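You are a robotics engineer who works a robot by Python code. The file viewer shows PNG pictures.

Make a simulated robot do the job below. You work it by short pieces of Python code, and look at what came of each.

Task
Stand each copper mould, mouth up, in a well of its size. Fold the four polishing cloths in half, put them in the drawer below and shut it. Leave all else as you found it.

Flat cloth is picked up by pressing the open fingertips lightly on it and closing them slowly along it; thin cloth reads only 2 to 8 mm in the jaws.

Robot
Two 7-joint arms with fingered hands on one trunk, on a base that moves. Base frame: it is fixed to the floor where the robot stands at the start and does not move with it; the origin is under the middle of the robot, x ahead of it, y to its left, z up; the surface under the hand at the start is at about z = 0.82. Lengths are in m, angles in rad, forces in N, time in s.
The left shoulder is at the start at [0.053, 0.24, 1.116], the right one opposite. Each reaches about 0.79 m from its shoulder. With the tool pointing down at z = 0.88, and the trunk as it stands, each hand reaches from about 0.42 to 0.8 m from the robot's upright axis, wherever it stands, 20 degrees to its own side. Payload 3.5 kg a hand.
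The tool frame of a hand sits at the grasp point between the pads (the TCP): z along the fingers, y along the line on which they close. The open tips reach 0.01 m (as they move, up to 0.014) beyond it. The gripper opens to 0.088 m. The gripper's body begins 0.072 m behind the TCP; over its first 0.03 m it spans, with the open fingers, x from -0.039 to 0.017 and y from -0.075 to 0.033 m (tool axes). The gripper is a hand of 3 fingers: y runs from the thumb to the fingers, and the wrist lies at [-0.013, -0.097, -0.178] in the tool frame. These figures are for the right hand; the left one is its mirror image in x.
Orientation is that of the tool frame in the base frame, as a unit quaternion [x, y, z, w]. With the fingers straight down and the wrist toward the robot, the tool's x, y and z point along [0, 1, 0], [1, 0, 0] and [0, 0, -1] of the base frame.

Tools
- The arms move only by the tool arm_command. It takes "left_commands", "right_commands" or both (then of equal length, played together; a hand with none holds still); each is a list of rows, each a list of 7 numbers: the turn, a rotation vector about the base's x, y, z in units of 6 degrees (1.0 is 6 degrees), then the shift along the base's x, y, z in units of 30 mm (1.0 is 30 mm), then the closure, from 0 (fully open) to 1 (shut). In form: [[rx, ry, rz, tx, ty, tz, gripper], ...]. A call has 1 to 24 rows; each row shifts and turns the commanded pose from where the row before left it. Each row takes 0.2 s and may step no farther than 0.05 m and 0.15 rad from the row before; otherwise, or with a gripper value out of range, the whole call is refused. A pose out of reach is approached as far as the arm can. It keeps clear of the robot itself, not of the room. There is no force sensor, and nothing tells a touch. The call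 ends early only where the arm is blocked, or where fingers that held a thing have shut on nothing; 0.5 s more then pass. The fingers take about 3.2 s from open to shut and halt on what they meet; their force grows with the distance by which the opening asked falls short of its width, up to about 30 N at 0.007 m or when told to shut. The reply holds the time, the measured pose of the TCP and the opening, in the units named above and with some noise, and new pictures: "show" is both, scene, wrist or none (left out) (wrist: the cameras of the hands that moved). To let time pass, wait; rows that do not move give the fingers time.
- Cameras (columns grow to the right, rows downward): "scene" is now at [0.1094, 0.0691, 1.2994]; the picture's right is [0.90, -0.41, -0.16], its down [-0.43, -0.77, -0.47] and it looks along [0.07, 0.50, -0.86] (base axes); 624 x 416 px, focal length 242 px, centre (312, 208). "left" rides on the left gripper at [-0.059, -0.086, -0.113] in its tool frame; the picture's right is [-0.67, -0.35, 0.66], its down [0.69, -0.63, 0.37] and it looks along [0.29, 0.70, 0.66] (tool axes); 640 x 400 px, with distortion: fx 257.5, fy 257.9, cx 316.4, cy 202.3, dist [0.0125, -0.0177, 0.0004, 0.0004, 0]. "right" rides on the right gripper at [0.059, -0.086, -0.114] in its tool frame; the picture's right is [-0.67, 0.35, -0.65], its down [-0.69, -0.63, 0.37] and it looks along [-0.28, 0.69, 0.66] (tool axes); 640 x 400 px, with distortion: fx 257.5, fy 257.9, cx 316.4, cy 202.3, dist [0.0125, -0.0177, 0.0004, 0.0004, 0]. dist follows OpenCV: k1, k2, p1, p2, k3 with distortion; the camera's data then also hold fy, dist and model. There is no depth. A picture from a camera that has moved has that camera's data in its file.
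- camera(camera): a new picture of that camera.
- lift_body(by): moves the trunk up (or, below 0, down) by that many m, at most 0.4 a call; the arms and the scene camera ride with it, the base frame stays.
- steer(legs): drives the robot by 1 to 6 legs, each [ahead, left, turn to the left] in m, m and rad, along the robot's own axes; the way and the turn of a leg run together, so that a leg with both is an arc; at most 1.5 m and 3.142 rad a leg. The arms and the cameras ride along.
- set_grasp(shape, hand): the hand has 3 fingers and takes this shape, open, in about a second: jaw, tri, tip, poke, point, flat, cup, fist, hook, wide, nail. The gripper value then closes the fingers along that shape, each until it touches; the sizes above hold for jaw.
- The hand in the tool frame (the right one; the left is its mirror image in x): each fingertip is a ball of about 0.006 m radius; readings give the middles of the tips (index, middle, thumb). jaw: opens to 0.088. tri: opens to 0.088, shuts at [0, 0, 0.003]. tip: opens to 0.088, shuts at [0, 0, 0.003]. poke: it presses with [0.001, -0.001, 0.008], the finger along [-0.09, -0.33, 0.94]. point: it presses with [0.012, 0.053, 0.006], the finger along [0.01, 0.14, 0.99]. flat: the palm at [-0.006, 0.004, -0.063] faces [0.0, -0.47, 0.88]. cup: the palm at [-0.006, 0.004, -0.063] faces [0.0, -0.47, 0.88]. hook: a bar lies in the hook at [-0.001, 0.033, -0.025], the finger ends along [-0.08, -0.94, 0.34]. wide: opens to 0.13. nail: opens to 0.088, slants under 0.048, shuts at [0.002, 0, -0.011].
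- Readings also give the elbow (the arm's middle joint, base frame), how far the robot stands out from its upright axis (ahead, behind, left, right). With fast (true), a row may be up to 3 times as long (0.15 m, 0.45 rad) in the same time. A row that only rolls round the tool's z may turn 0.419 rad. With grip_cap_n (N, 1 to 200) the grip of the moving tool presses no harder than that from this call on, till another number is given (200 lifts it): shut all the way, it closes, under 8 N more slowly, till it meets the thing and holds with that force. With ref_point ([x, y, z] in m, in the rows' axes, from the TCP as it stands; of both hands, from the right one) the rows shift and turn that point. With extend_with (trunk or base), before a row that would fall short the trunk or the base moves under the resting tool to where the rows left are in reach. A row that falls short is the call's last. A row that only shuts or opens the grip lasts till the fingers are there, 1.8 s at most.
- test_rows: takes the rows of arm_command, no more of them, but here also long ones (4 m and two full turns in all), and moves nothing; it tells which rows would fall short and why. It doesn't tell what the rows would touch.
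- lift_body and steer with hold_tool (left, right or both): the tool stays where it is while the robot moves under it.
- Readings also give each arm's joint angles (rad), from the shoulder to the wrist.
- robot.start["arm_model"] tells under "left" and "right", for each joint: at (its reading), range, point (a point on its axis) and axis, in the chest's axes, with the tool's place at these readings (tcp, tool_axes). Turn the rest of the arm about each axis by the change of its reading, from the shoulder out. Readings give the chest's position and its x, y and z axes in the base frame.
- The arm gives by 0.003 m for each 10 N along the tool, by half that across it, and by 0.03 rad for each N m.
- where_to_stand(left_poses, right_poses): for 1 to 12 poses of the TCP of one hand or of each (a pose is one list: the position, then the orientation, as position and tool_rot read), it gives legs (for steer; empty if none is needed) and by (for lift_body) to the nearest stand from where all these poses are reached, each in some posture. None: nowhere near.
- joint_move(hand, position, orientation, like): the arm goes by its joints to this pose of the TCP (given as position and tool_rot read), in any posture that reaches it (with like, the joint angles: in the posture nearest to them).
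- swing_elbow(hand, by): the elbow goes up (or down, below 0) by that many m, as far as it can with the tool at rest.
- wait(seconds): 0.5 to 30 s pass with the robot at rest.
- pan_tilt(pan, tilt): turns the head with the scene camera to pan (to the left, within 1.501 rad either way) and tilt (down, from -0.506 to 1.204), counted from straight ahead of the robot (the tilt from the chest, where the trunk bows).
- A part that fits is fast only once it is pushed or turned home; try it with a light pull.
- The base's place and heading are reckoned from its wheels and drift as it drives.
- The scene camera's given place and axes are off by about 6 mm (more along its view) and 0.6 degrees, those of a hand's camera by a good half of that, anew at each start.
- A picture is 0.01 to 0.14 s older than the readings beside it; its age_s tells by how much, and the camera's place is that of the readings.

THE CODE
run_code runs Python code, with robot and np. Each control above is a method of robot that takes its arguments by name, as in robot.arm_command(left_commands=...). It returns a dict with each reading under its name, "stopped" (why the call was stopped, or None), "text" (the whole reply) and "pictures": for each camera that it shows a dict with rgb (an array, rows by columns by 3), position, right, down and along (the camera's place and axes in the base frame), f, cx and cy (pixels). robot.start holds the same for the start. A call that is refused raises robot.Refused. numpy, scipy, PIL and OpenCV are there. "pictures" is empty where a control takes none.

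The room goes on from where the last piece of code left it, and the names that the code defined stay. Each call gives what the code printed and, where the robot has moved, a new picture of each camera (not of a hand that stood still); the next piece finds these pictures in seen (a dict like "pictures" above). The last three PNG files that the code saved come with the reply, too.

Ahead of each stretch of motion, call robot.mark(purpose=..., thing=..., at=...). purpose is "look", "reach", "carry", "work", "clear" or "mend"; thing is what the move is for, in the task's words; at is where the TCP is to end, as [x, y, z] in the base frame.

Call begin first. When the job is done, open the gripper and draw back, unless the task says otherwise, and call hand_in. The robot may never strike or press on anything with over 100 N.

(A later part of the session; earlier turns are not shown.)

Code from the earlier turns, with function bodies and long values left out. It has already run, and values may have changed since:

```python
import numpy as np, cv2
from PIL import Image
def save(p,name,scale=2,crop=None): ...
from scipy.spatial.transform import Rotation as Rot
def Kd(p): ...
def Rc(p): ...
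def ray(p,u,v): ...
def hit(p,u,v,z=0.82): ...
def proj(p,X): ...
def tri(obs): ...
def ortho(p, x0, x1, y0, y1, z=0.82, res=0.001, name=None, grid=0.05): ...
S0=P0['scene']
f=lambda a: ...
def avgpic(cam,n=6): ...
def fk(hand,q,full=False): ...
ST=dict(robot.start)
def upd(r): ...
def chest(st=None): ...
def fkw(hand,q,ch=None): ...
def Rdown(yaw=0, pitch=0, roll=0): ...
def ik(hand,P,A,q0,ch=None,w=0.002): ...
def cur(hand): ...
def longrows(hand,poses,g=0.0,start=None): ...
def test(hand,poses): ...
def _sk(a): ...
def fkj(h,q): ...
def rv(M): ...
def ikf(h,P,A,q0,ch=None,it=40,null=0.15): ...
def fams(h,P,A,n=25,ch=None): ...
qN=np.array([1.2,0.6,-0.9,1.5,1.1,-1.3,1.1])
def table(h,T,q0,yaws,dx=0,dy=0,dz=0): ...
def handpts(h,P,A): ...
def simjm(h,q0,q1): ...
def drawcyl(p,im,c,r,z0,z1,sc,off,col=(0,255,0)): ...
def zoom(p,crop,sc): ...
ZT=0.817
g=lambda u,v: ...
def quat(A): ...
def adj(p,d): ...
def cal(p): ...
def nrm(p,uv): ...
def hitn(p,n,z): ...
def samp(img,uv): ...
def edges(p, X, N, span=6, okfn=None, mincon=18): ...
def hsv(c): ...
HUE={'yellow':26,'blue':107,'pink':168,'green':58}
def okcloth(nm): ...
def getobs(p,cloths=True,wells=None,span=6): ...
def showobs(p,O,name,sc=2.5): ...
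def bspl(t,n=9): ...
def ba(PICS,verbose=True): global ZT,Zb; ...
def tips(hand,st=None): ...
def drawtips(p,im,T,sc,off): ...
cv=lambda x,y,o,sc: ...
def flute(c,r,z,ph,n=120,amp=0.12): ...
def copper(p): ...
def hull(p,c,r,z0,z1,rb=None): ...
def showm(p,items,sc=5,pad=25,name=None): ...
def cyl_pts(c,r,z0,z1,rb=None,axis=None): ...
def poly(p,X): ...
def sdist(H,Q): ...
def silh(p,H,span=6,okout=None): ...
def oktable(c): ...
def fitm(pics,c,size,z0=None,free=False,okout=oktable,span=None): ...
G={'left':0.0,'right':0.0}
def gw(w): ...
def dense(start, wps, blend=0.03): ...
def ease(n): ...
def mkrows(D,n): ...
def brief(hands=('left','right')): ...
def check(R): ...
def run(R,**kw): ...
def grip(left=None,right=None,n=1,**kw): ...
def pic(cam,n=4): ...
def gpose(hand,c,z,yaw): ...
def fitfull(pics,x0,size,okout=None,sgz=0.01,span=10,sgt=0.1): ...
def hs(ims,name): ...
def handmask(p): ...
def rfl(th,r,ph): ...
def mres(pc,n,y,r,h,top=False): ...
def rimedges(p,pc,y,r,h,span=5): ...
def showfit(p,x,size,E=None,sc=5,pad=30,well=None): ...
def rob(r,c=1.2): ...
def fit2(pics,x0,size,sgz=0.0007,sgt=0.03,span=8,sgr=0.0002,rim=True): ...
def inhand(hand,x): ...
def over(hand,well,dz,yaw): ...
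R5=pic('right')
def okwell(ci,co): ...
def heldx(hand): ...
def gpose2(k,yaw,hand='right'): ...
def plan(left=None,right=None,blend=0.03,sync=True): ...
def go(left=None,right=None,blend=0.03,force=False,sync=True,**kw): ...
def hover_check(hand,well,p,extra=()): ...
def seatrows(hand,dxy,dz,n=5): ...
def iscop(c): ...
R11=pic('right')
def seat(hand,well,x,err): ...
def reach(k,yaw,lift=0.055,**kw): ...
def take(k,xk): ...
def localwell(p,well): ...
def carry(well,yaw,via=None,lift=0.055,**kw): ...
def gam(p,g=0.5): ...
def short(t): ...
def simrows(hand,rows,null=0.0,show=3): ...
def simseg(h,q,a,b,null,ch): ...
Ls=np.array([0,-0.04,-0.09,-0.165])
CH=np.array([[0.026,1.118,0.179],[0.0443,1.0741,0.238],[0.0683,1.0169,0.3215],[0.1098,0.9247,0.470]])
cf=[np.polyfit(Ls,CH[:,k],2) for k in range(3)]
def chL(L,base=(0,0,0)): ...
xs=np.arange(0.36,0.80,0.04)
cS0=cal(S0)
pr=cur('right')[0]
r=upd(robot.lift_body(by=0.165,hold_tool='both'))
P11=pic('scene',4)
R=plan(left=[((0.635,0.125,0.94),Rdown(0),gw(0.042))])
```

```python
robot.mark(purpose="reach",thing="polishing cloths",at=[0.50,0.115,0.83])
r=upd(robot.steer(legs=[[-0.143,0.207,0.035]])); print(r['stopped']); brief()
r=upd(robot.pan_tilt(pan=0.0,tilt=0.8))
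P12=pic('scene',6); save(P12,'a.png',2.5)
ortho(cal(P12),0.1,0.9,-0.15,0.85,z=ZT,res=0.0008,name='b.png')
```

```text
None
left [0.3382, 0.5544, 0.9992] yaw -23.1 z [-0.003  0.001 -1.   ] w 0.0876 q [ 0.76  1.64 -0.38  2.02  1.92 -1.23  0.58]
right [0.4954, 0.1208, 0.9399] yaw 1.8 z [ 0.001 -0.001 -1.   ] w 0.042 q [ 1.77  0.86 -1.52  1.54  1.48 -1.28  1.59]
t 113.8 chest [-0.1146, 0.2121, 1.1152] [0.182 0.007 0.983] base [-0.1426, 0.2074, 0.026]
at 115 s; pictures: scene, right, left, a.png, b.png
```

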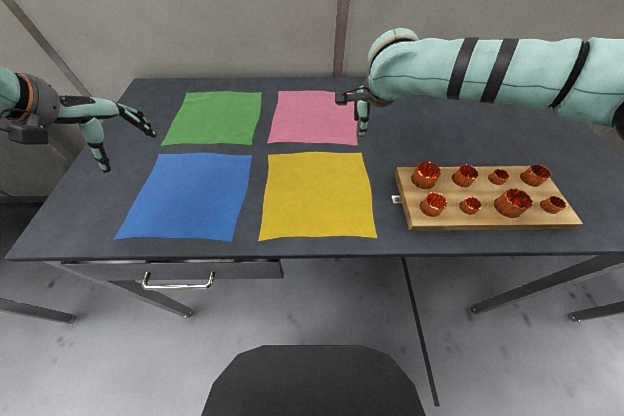

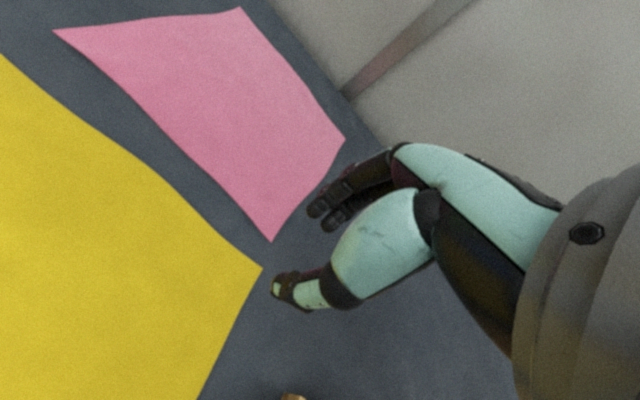

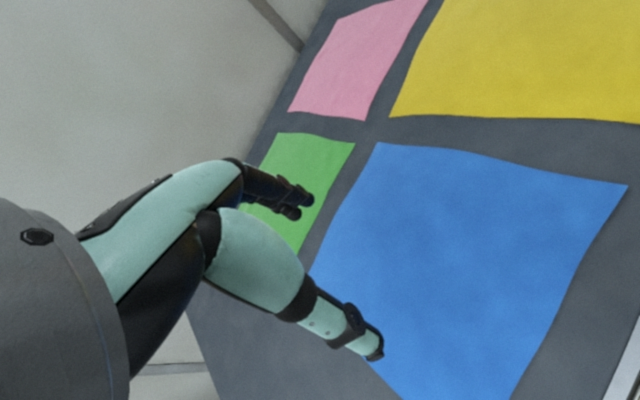

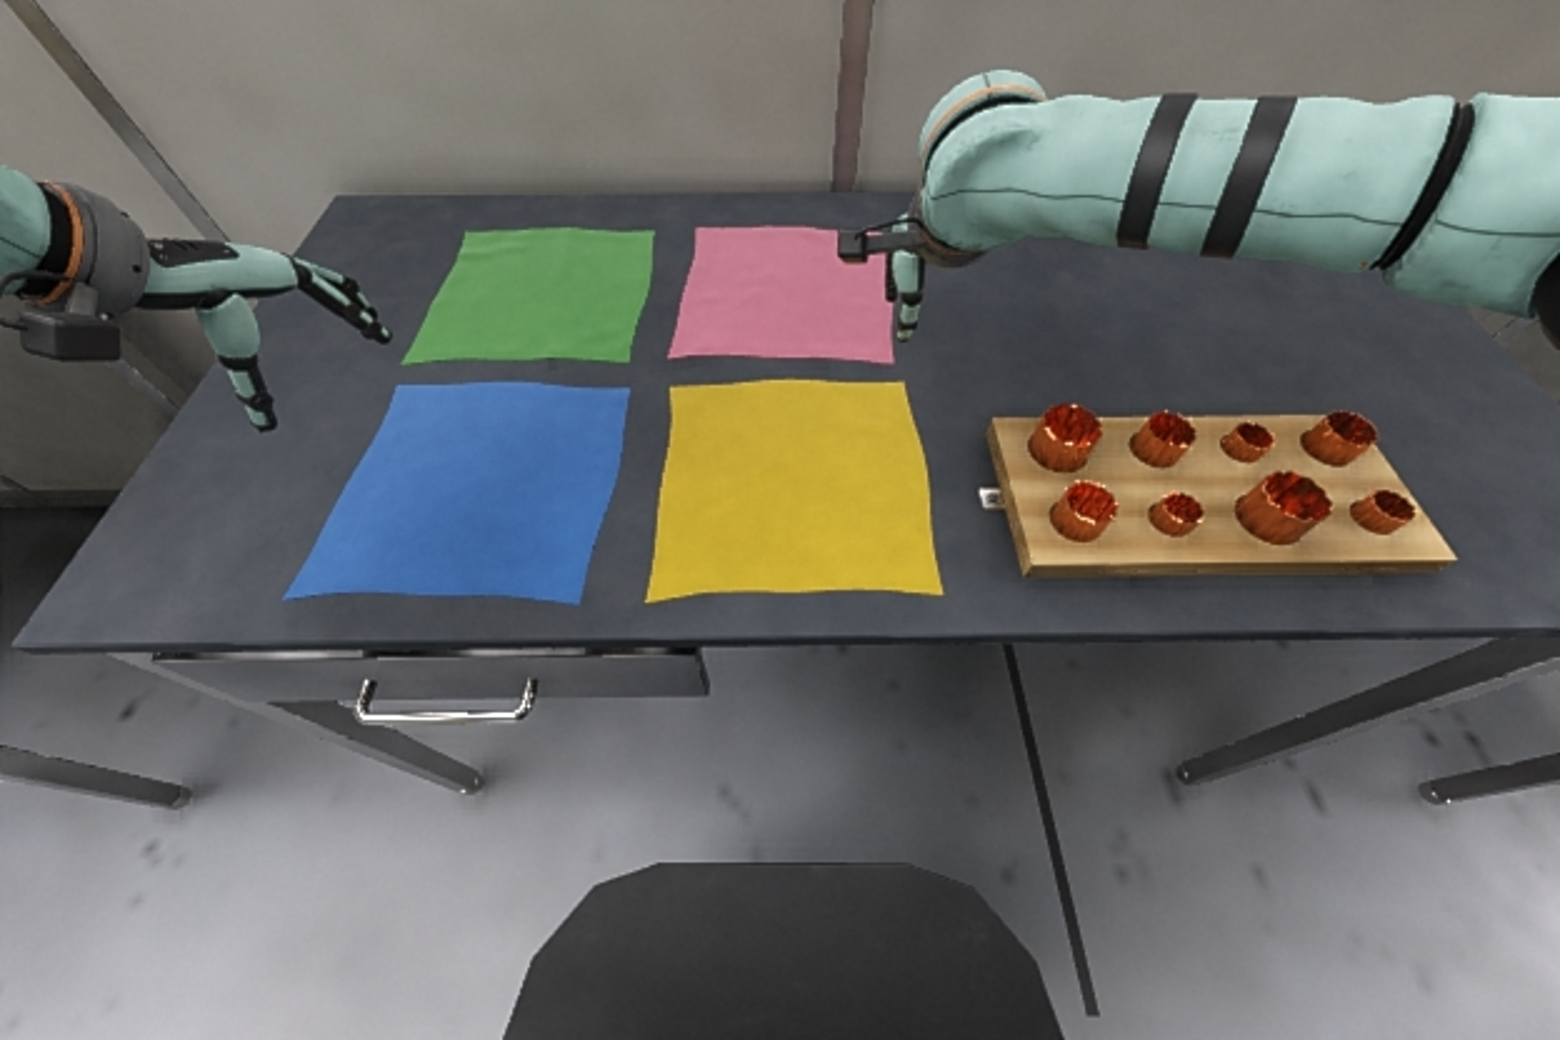

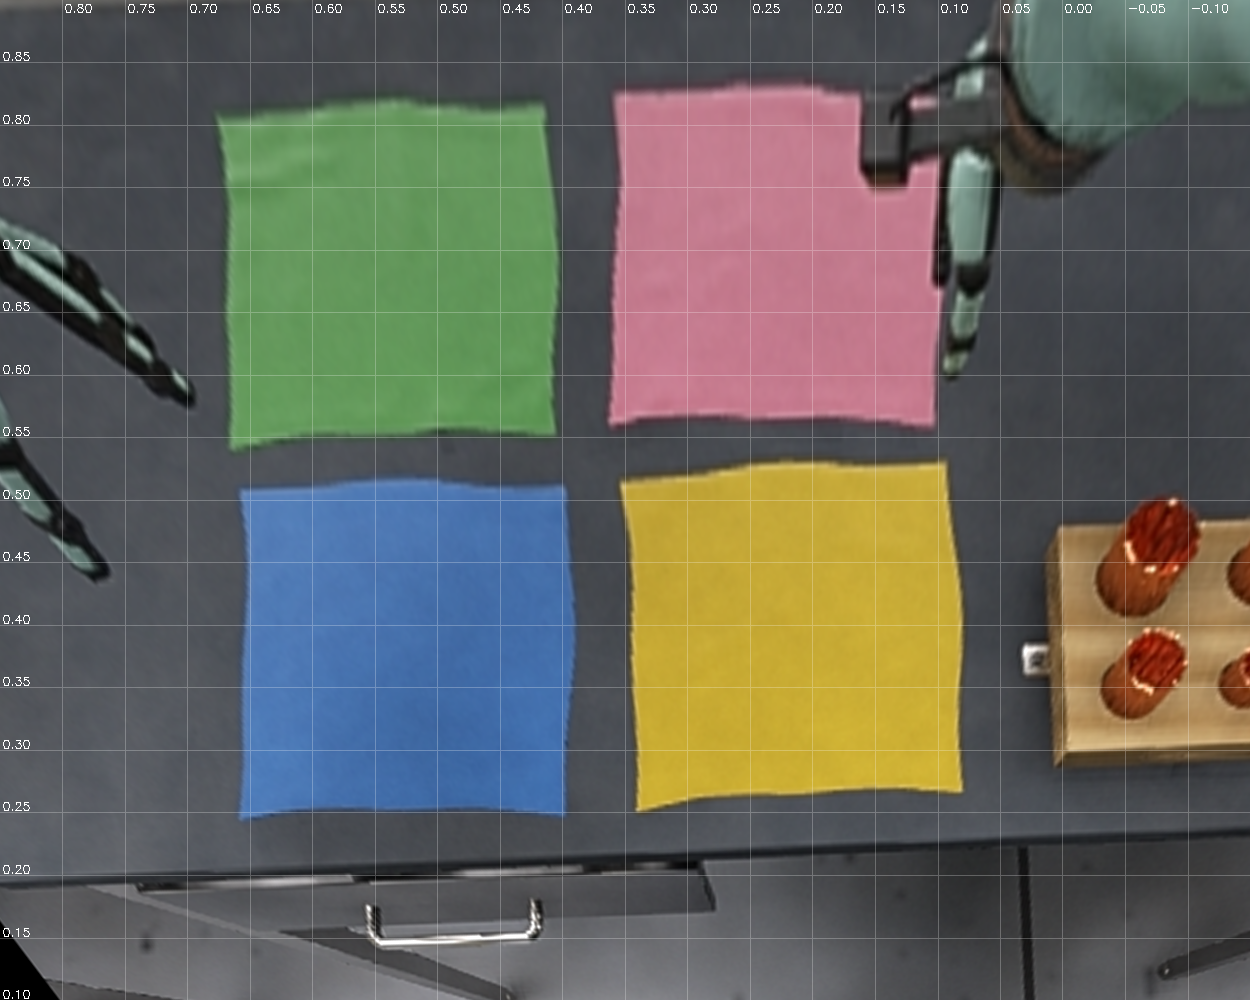

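```python
def cmask(p,nm,x0,x1,y0,y1,z=None,res=0.001):
    im=ortho(cal(p),x0,x1,y0,y1,z=(z or ZT+0.002),res=res,grid=0); h=cv2.cvtColor(im,cv2.COLOR_RGB2HSV).astype(int)
    m=((np.abs(h[...,0]-HUE[nm])<13)&(h[...,1]>(95 if nm=='blue' else 65))&(h[...,2]>85)).astype(np.uint8); return cv2.morphologyEx(m,cv2.MORPH_OPEN,np.ones((3,3),np.uint8)),im
def corners(p,nm,box=(0.15,0.9,-0.05,0.8),z=None):
    m,im=cmask(p,nm,*box,z=z); n,lab,st,_=cv2.connectedComponentsWithStats(m); k=1+st[1:,4].argmax(); i,j=np.nonzero(lab==k)
    X=np.c_[box[1]-i*0.001,box[3]-j*0.001]
    return {nm_:X[(X@d).argmax()].round(4) for nm_,d in(('NL',(-1,1)),('NR',(-1,-1)),('FR',(1,-1)),('FL',(1,1)))},len(X)*1e-6
R16=pic('right');L7=pic('left')
for nm in HUE: print(nm,corners(P12,nm))
print(corners(R16,'yellow')[0]['FR'],corners(R16,'pink'),corners(L7,'yellow')[0]['FL'],corners(L7,'blue'))
C=corners(P12,'yellow')[0]
ex=((C['FL']+C['FR'])-(C['NL']+C['NR'])); ex/=np.linalg.norm(ex); ey=np.array([-ex[1],ex[0]]); yaw=np.degrees(np.arctan2(ex[1],ex[0])); print(yaw)
gl=C['FL']-ex*0.031-ey*0.024; gr=C['FR']-ex*0.031+ey*0.024; print(gl,gr)
```

```text
yellow ({'NL': array([0.252, 0.342]), 'NR': array([0.266, 0.081]), 'FR': array([0.529, 0.093]), 'FL': array([0.515, 0.352])}, 0.069497)
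blue ({'NL': array([0.247, 0.657]), 'NR': array([0.249, 0.396]), 'FR': array([0.511, 0.402]), 'FL': array([0.508, 0.653])}, 0.06902)
pink ({'NL': array([0.556, 0.359]), 'NR': array([0.555, 0.107]), 'FR': array([0.772, 0.1  ]), 'FL': array([0.825, 0.352])}, 0.064835)
green ({'NL': array([0.542, 0.661]), 'NR': array([0.549, 0.41 ]), 'FR': array([0.81, 0.42]), 'FL': array([0.803, 0.67 ])}, 0.06756999999999999)
[0.529 0.095] ({'NL': array([0.559, 0.36 ]), 'NR': array([0.557, 0.104]), 'FR': array([0.814, 0.103]), 'FL': array([0.818, 0.353])}, 0.065783) [0.516 0.35 ] ({'NL': array([0.261, 0.6  ]), 'NR': array([0.247, 0.397]), 'FR': array([0.511, 0.398]), 'FL': array([0.509, 0.627])}, 0.061981999999999995)
2.395005516872336
[0.485  0.3267] [0.497  0.1157]
at 115 s; pictures: none, as the robot has not moved
```

```python
ZG=0.8312
Ay=Rdown(2.5)
robot.mark(purpose="reach",thing="polishing cloth",at=[*gl,ZG])
go(left=[((*gl,0.885),Ay,gw(0.042)),((*gl,ZG+0.012),None,None,0.025),((*gl,ZG),None,None,0.007)],right=[((*gr,0.885),Ay),((*gr,ZG+0.012),None,None,0.025),((*gr,ZG),None,None,0.007)],blend=0.02,sync=False)
print(ST['left_fingertips'],ST['right_fingertips']); print(tips('left')[:,2]-0.006,tips('right')[:,2]-0.006)
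La=pic('left',3);Ra=pic('right',3)
hs([zoom(La,(260,160,440,360),4.5),zoom(Ra,(200,150,380,350),4.5)],'a.png')
```

```text
12 rows
left [0.4855, 0.3257, 0.8317] yaw 2.4 z [ 0.003  0.003 -1.   ] w 0.0456 q [ 1.21  0.63 -0.97  1.47  1.06 -1.54  1.51]
right [0.4964, 0.115, 0.8312] yaw 2.3 z [ 0.  0. -1.] w 0.042 q [ 1.57  0.77 -1.56  1.47  1.22 -1.14  1.64]
t 117.9 chest [-0.113, 0.2098, 1.1152] [0.183 0.005 0.983] base [-0.1425, 0.2072, 0.026]
[[-0.0049, 0.0326, 0.0034], [0.0095, 0.0278, 0.003], [0.0002, -0.0275, 0.0018]] [[0.005, 0.0269, 0.0025], [-0.0091, 0.0269, 0.0031], [-0.0008, -0.0275, 0.0014]]
[0.8224 0.8228 0.8238] [0.8227 0.8221 0.8238]
at 118 s; pictures: scene, right, left, a.png
```

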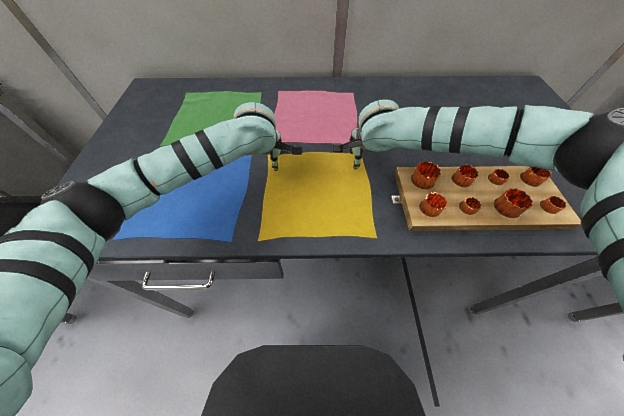

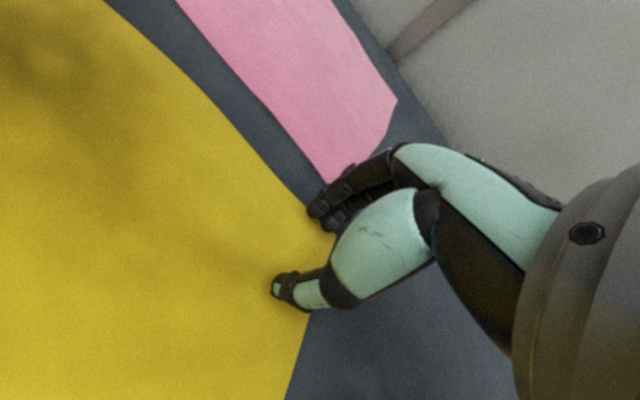

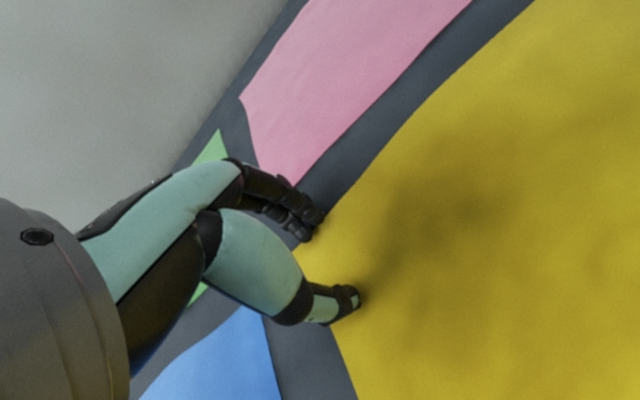

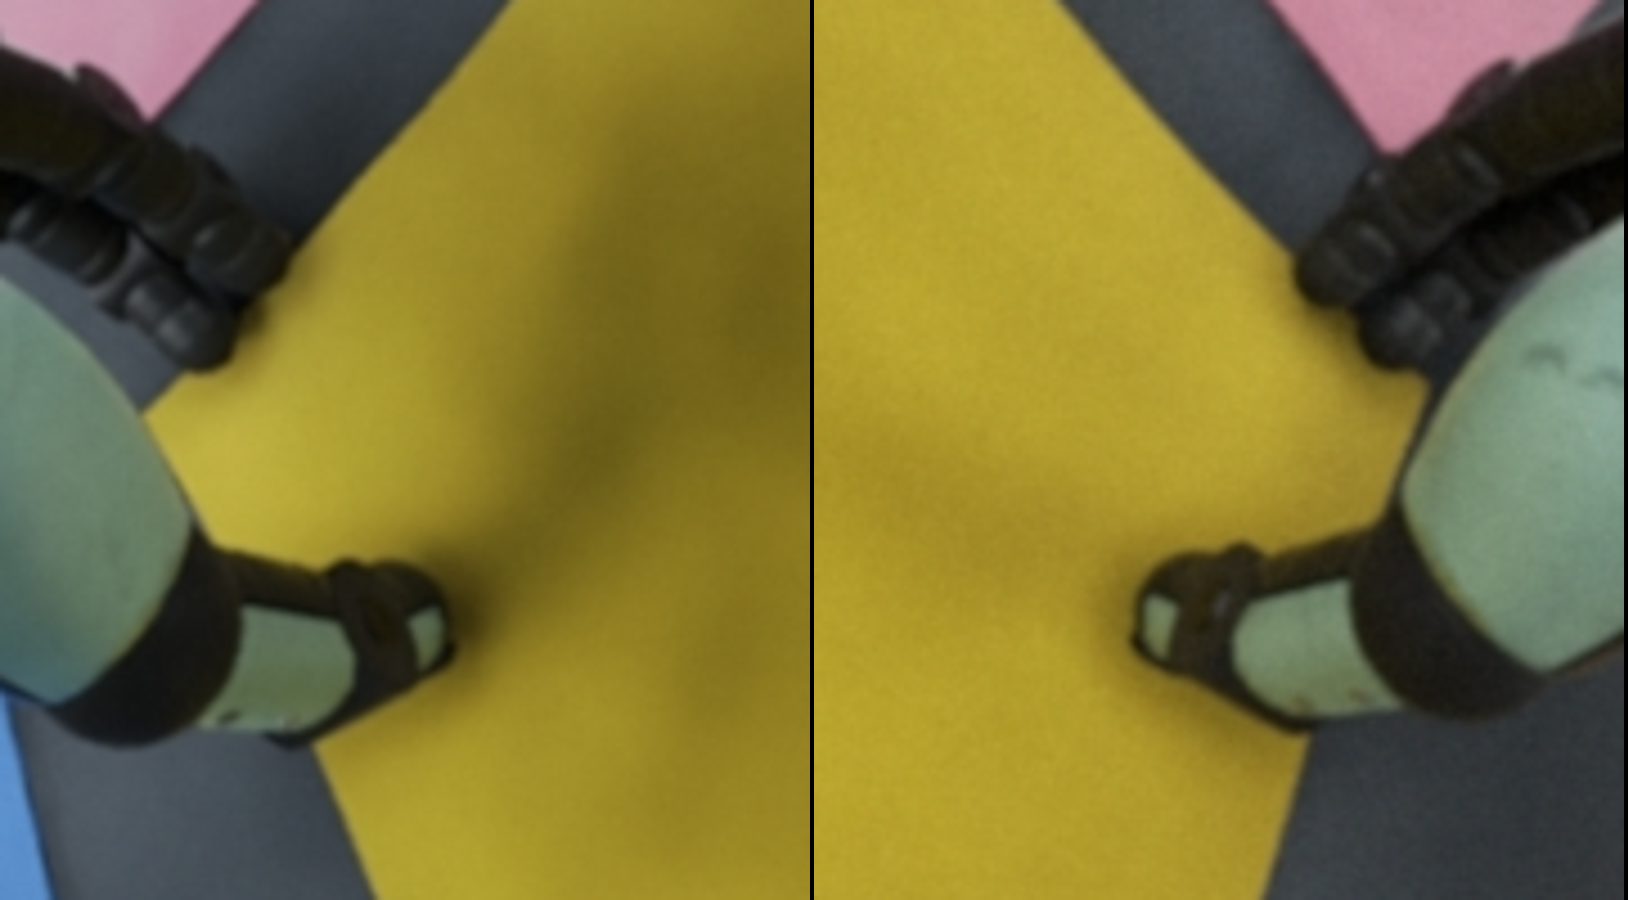

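```python
def pinch(hands=('left','right'),dz=-0.0018,n=8):
    R={}
    for h in hands:
        g0=G[h]; rows=[[0,0,0,0,0,dz/0.03,g0]] if dz else []
        rows+=[[0,0,0,0,0,0,float(g0+(1-g0)*(i+1)/n)] for i in range(n)]; R[h]=rows
    ok=run(R,grip_cap_n=200); brief(hands)
    for h in hands: print(h,ST[h+'_fingertips'],(tips(h)[:,2]-0.006).round(4))
    return ok
robot.mark(purpose="work",thing="polishing cloth",at=[0.315,0.32,0.84])
pinch()
La=pic('left',3);Ra=pic('right',3)
hs([zoom(La,(260,160,440,360),4.5),zoom(Ra,(200,150,380,350),4.5)],'a.png')
```

```text
STOPPED stopped in row 2 (right hand): the held thing left the tool; the commanded pose is now the measured one
time: 119.9
left_position: [0.4846, 0.3262, 0.8316]
left_tool_rot: [0.692, 0.722, 0.002, -0.001]
left_grip_width: 0.0407
left_shape: jaw
left_fingertips: [[-0.0047, 0.0237, 0.0032], [0.01, 0.0261, 0.0037], [0.0014, -0.0295, 0.0015]]
left_joint angles: [1.206, 0.627, -0.97, 1.473, 1.059, -1.536, 1.511]
left_elbow: [0.197, 0.552, 1.006]
right_position: [0.4956, 0.1151, 0.8309]
right_tool_rot: [0.693, 0.721, 0.001, 0.001]
right_grip_width: 0.0365
right_shape: jaw
right_fingertips: [[0.0047, 0.0255, 0.0039], [-0.009, 0.0251, 0.0028], [0.0005, -0.0249, 0.0028]]
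right_joint angles: [1.569, 0.771, -1.559, 1.47, 1.213, -1.136, 1.637]
right_elbow: [0.237, -0.121, 1.106]
left joints allow a turn about the tool's z of: [1.745, -1.396]
right joints allow a turn about the tool's z of: [1.571, -1.571]
trunk travel left (down, up): [-0.194, 0.261]
robot x, y, heading: [-0.1426, 0.2072, 0.026]
stands out: [0.69, 0.26, 0.41, 0.41]
chest position: [-0.1138, 0.2097, 1.1151]
chest axes: [[0.9829, 0.0269, -0.1822], [-0.0274, 0.9996, 0.0001], [0.1821, 0.0049, 0.9833]]
head pan, tilt: [-0.002, 0.799]
stopped in row 2 (right hand): the held thing left the tool; the commanded pose is now the measured one
left [0.4846, 0.3262, 0.8316] yaw 2.4 z [ 0.001  0.004 -1.   ] w 0.0407 q [ 1.21  0.63 -0.97  1.47  1.06 -1.54  1.51]
right [0.4956, 0.1151, 0.8309] yaw 2.3 z [ 0.003  0.    -1.   ] w 0.0365 q [ 1.57  0.77 -1.56  1.47  1.21 -1.14  1.64]
t 119.9 chest [-0.1138, 0.2097, 1.1151] [0.182 0.005 0.983] base [-0.1426, 0.2072, 0.026]
left [[-0.0047, 0.0237, 0.0032], [0.01, 0.0261, 0.0037], [0.0014, -0.0295, 0.0015]] [0.8224 0.822  0.8241]
right [[0.0047, 0.0255, 0.0039], [-0.009, 0.0251, 0.0028], [0.0005, -0.0249, 0.0028]] [0.8211 0.8222 0.822 ]
at 120 s; pictures: scene, right, left, a.png
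```

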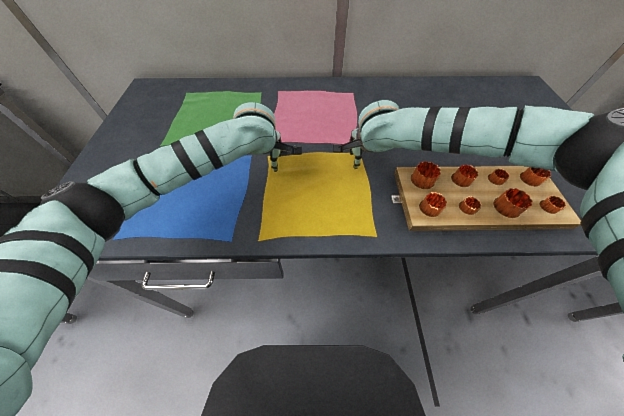

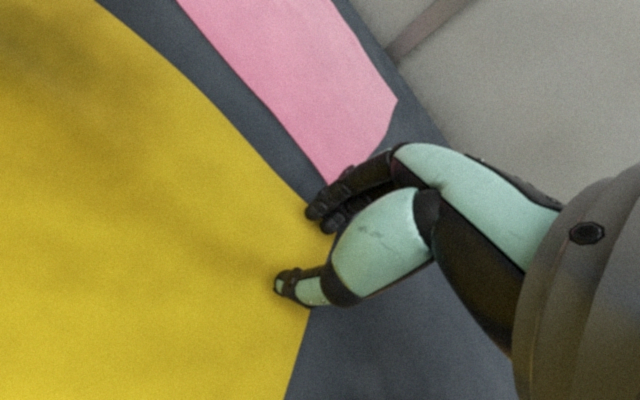

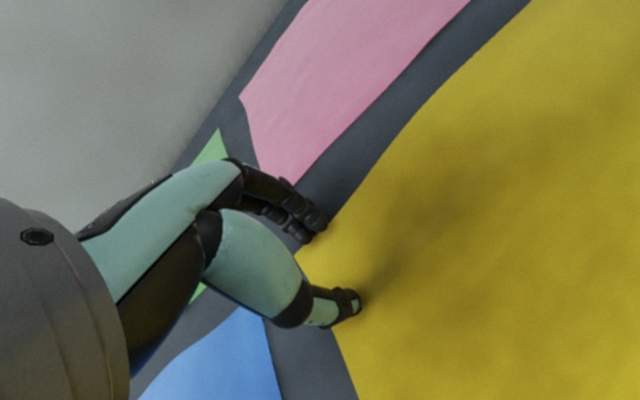

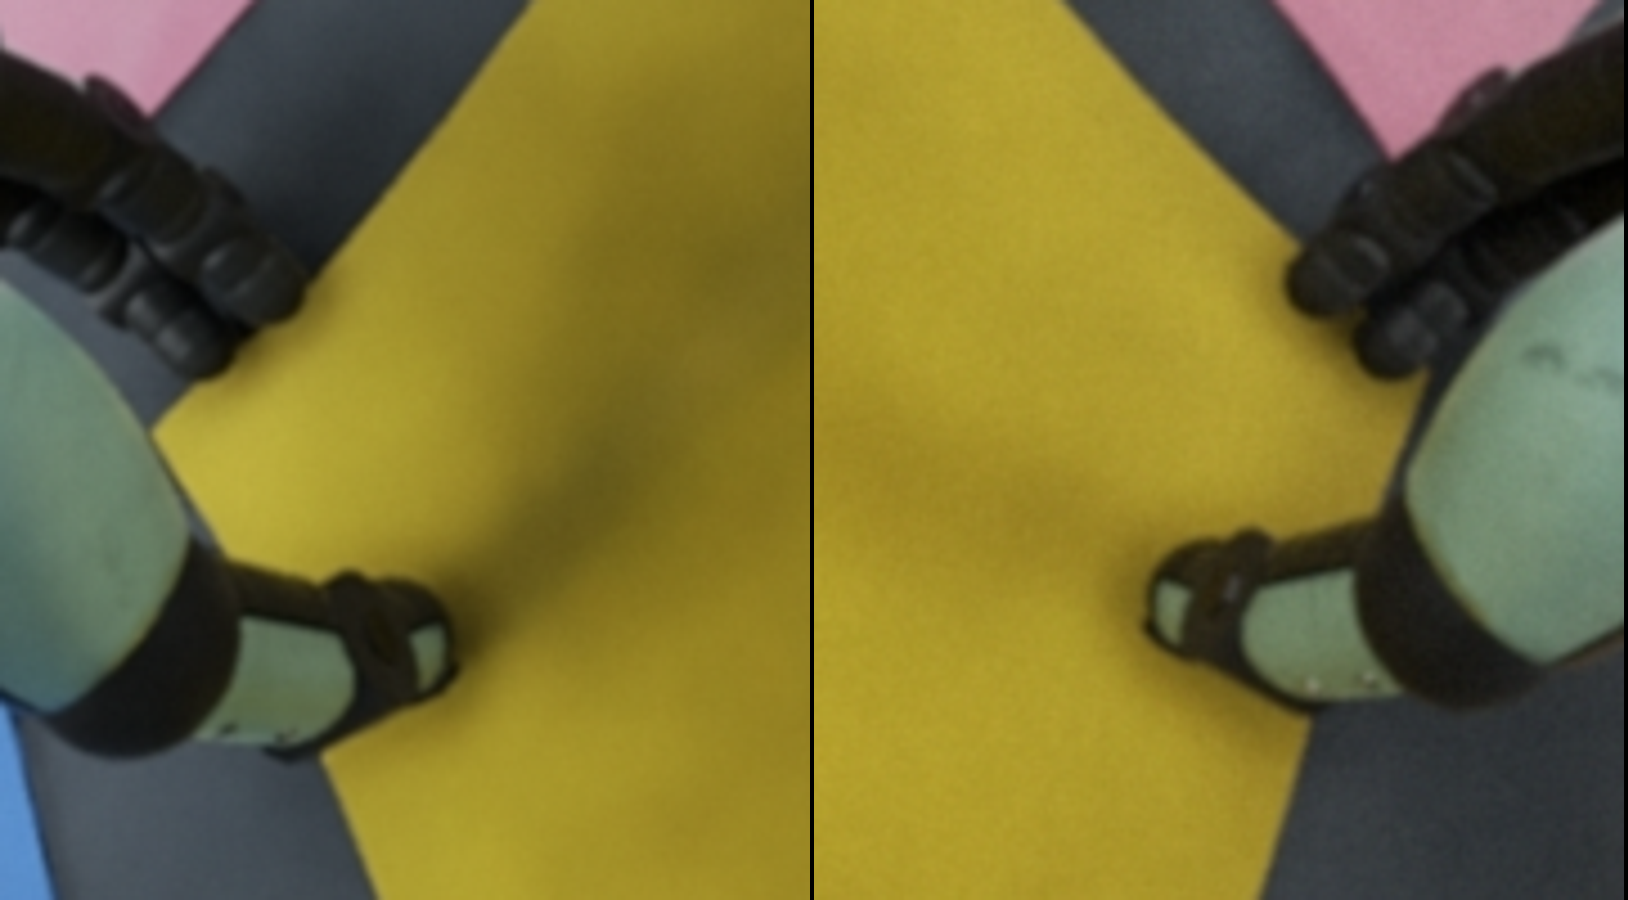

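```python
ok=run({h:[[0,0,0,0,0,-0.0012/0.03,1.],[0,0,0,0,0,0,1.]] for h in('left','right')}); brief()
for h in ('left','right'): print(h,ST[h+'_fingertips'],(tips(h)[:,2]-0.006).round(4))
La=pic('left',3);Ra=pic('right',3)
hs([zoom(La,(260,160,440,360),4.5),zoom(Ra,(200,150,380,350),4.5)],'a.png')
```

```text
left [0.486, 0.3264, 0.832] yaw 2.4 z [ 0.006  0.003 -1.   ] w 0.0274 q [ 1.21  0.63 -0.97  1.47  1.05 -1.53  1.51]
right [0.4976, 0.1151, 0.8314] yaw 2.3 z [ 0.004 -0.001 -1.   ] w 0.0211 q [ 1.57  0.77 -1.56  1.47  1.21 -1.13  1.64]
t 120.8 chest [-0.1132, 0.2098, 1.1153] [0.182 0.005 0.983] base [-0.1424, 0.2072, 0.026]
left [[-0.0055, 0.0151, 0.0032], [0.0099, 0.0201, 0.0039], [-0.0007, -0.0217, 0.0028]] [0.8229 0.8222 0.8231]
right [[0.005, 0.0138, 0.0025], [-0.0091, 0.0206, 0.0041], [0.0004, -0.0165, 0.0029]] [0.823  0.8214 0.8224]
at 121 s; pictures: scene, right, left, a.png
```

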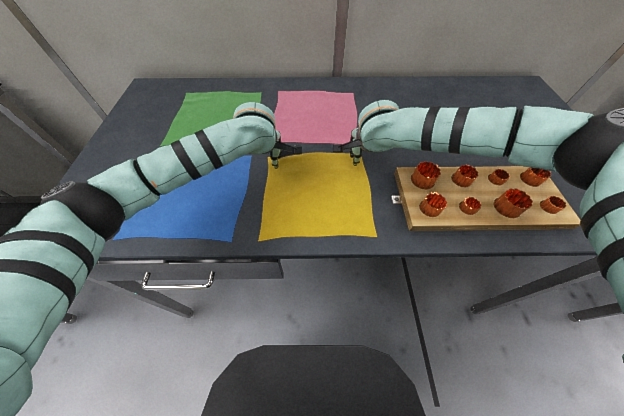

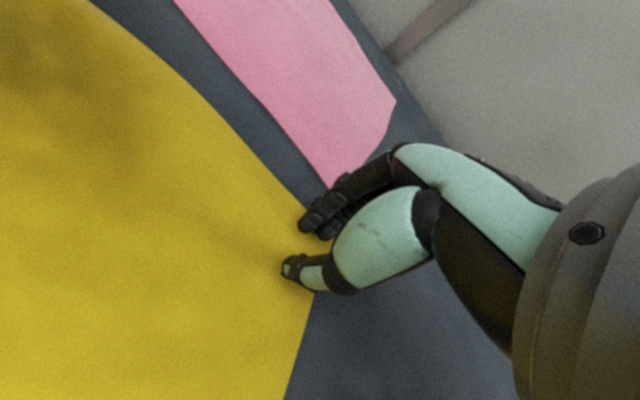

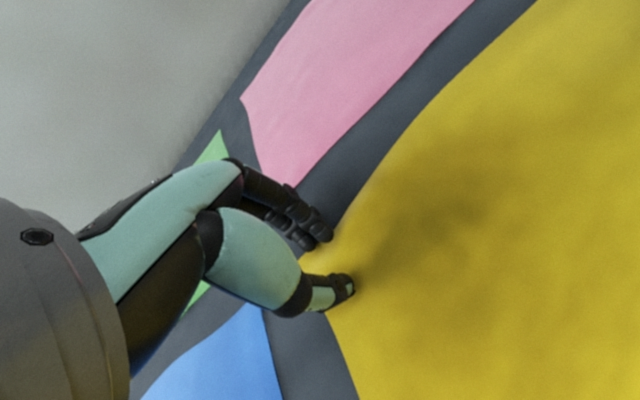

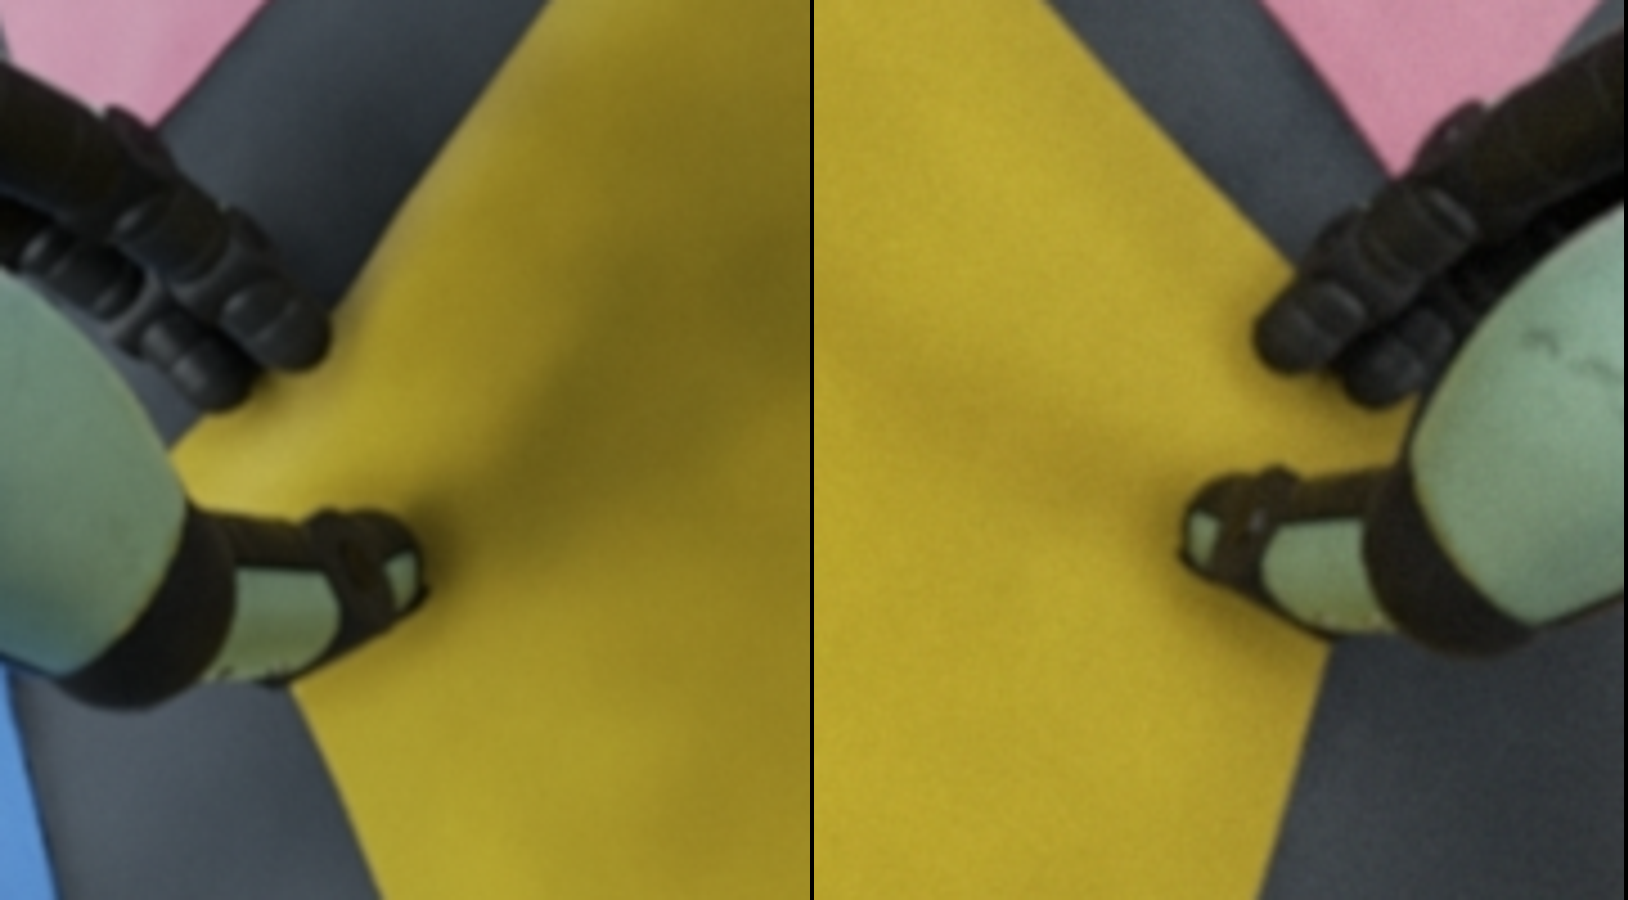

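```python
ok=run({h:[[0,0,0,0,0,0,1.]]*5 for h in('left','right')}); brief()
for h in ('left','right'): print(h,ST[h+'_fingertips'],(tips(h)[:,2]-0.006).round(4))
La=pic('left',3);Ra=pic('right',3)
hs([zoom(La,(260,160,440,360),4.5),zoom(Ra,(200,150,380,350),4.5)],'a.png')
```

```text
left [0.485, 0.326, 0.8314] yaw 2.4 z [ 0.001  0.004 -1.   ] w 0.0024 q [ 1.21  0.63 -0.97  1.47  1.06 -1.53  1.51]
right [0.4963, 0.1148, 0.8287] yaw 2.3 z [ 0.  0. -1.] w 0.0015 q [ 1.57  0.77 -1.56  1.46  1.21 -1.13  1.63]
t 122.5 chest [-0.1136, 0.2095, 1.1151] [0.182 0.005 0.983] base [-0.1426, 0.2072, 0.026]
left [[-0.0036, 0.0055, 0.0035], [0.0083, 0.0169, 0.0032], [0.0001, -0.0005, 0.0021]] [0.8219 0.8223 0.8233]
right [[0.005, -0.0019, -0.0011], [-0.0094, 0.0132, 0.0025], [-0.0023, 0.0113, -0.0022]] [0.8238 0.8202 0.8249]
at 123 s; pictures: scene, right, left, a.png
```

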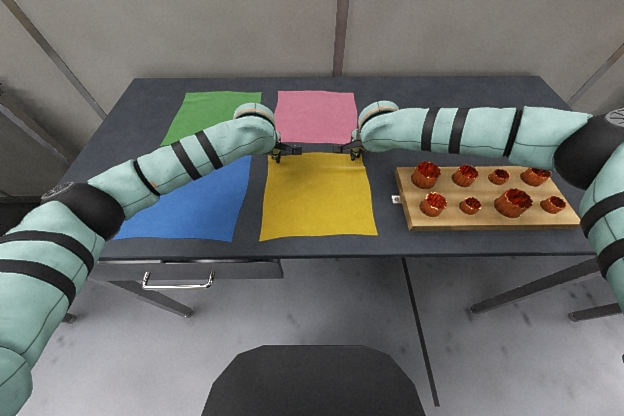

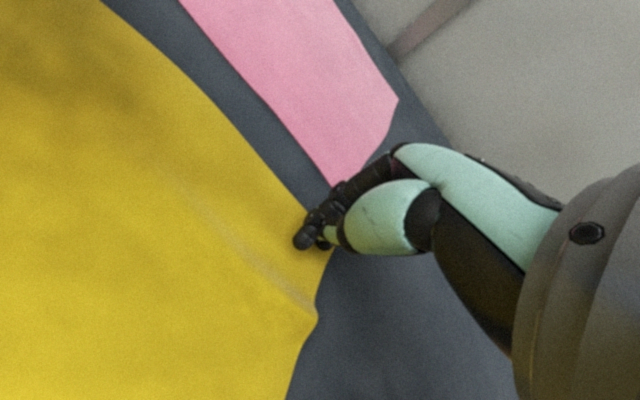

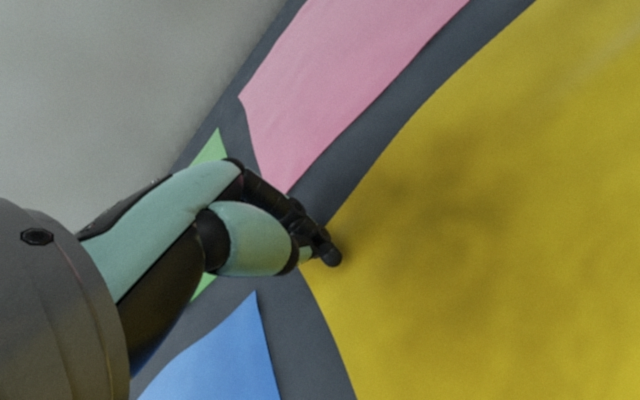

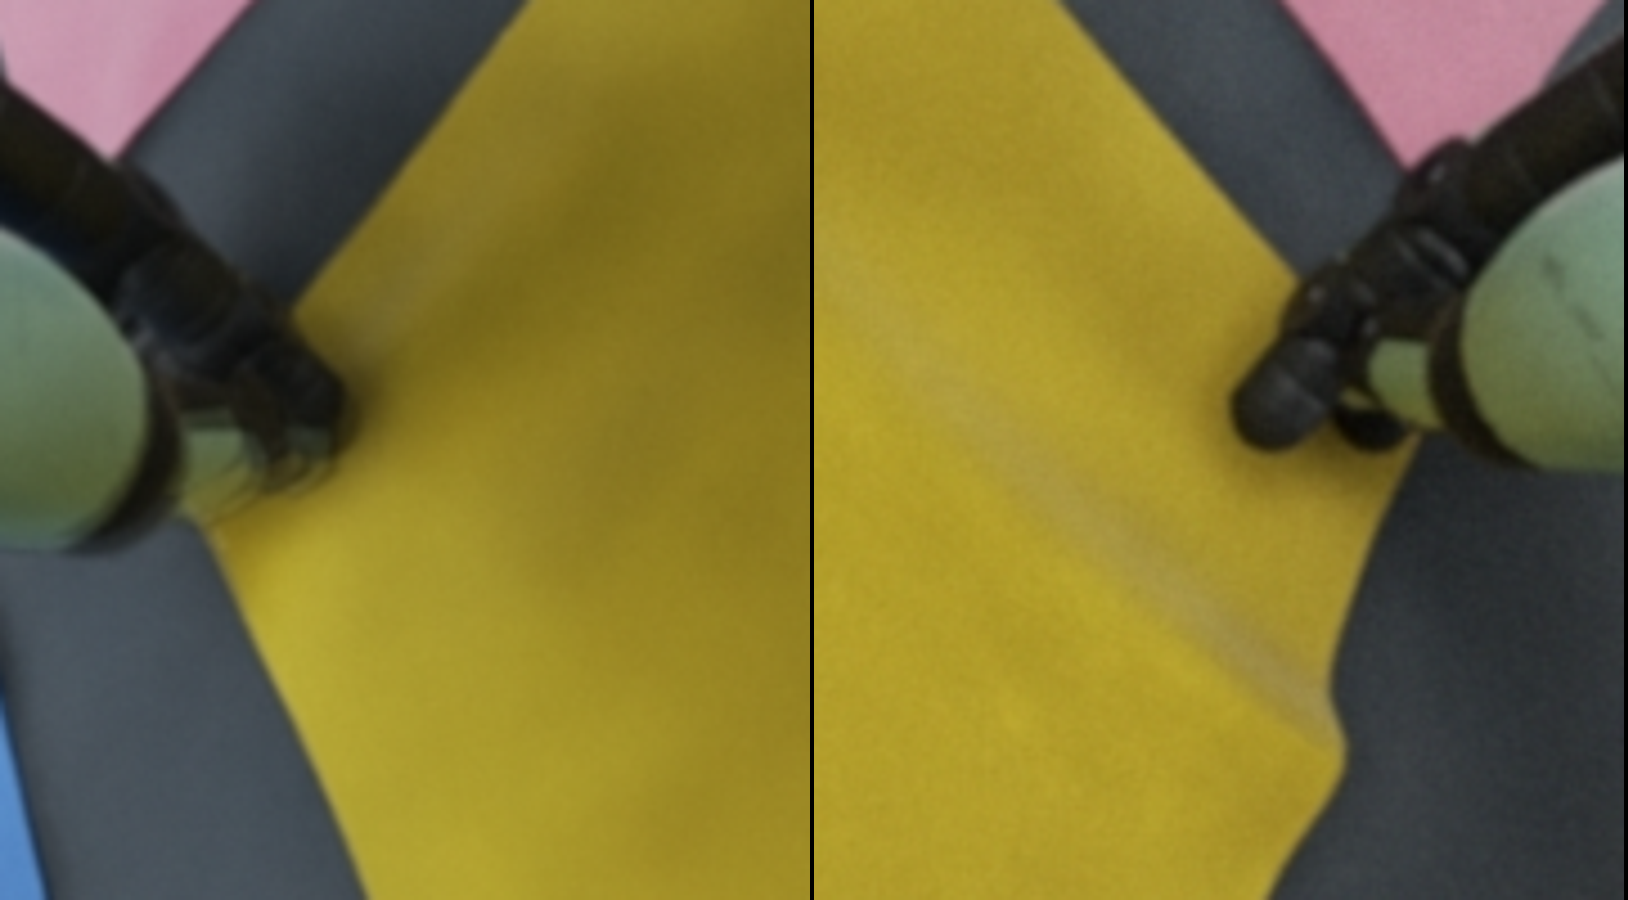

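```python
La=pic('left',2);Ra=pic('right',2);Pa=pic('scene',4)
hs([zoom(gam(La,0.7),(270,180,390,310),7),zoom(gam(Ra,0.7),(250,170,370,300),7)],'a.png')
ortho(cal(Pa),0.2,0.62,0.0,0.45,z=ZT+0.002,res=0.0005,name='b.png'); print(corners(Pa,'yellow'))
```

```text
({'NL': array([0.251, 0.338]), 'NR': array([0.273, 0.078]), 'FR': array([0.514, 0.095]), 'FL': array([0.512, 0.352])}, 0.06552)
at 123 s; pictures: a.png, b.png
```

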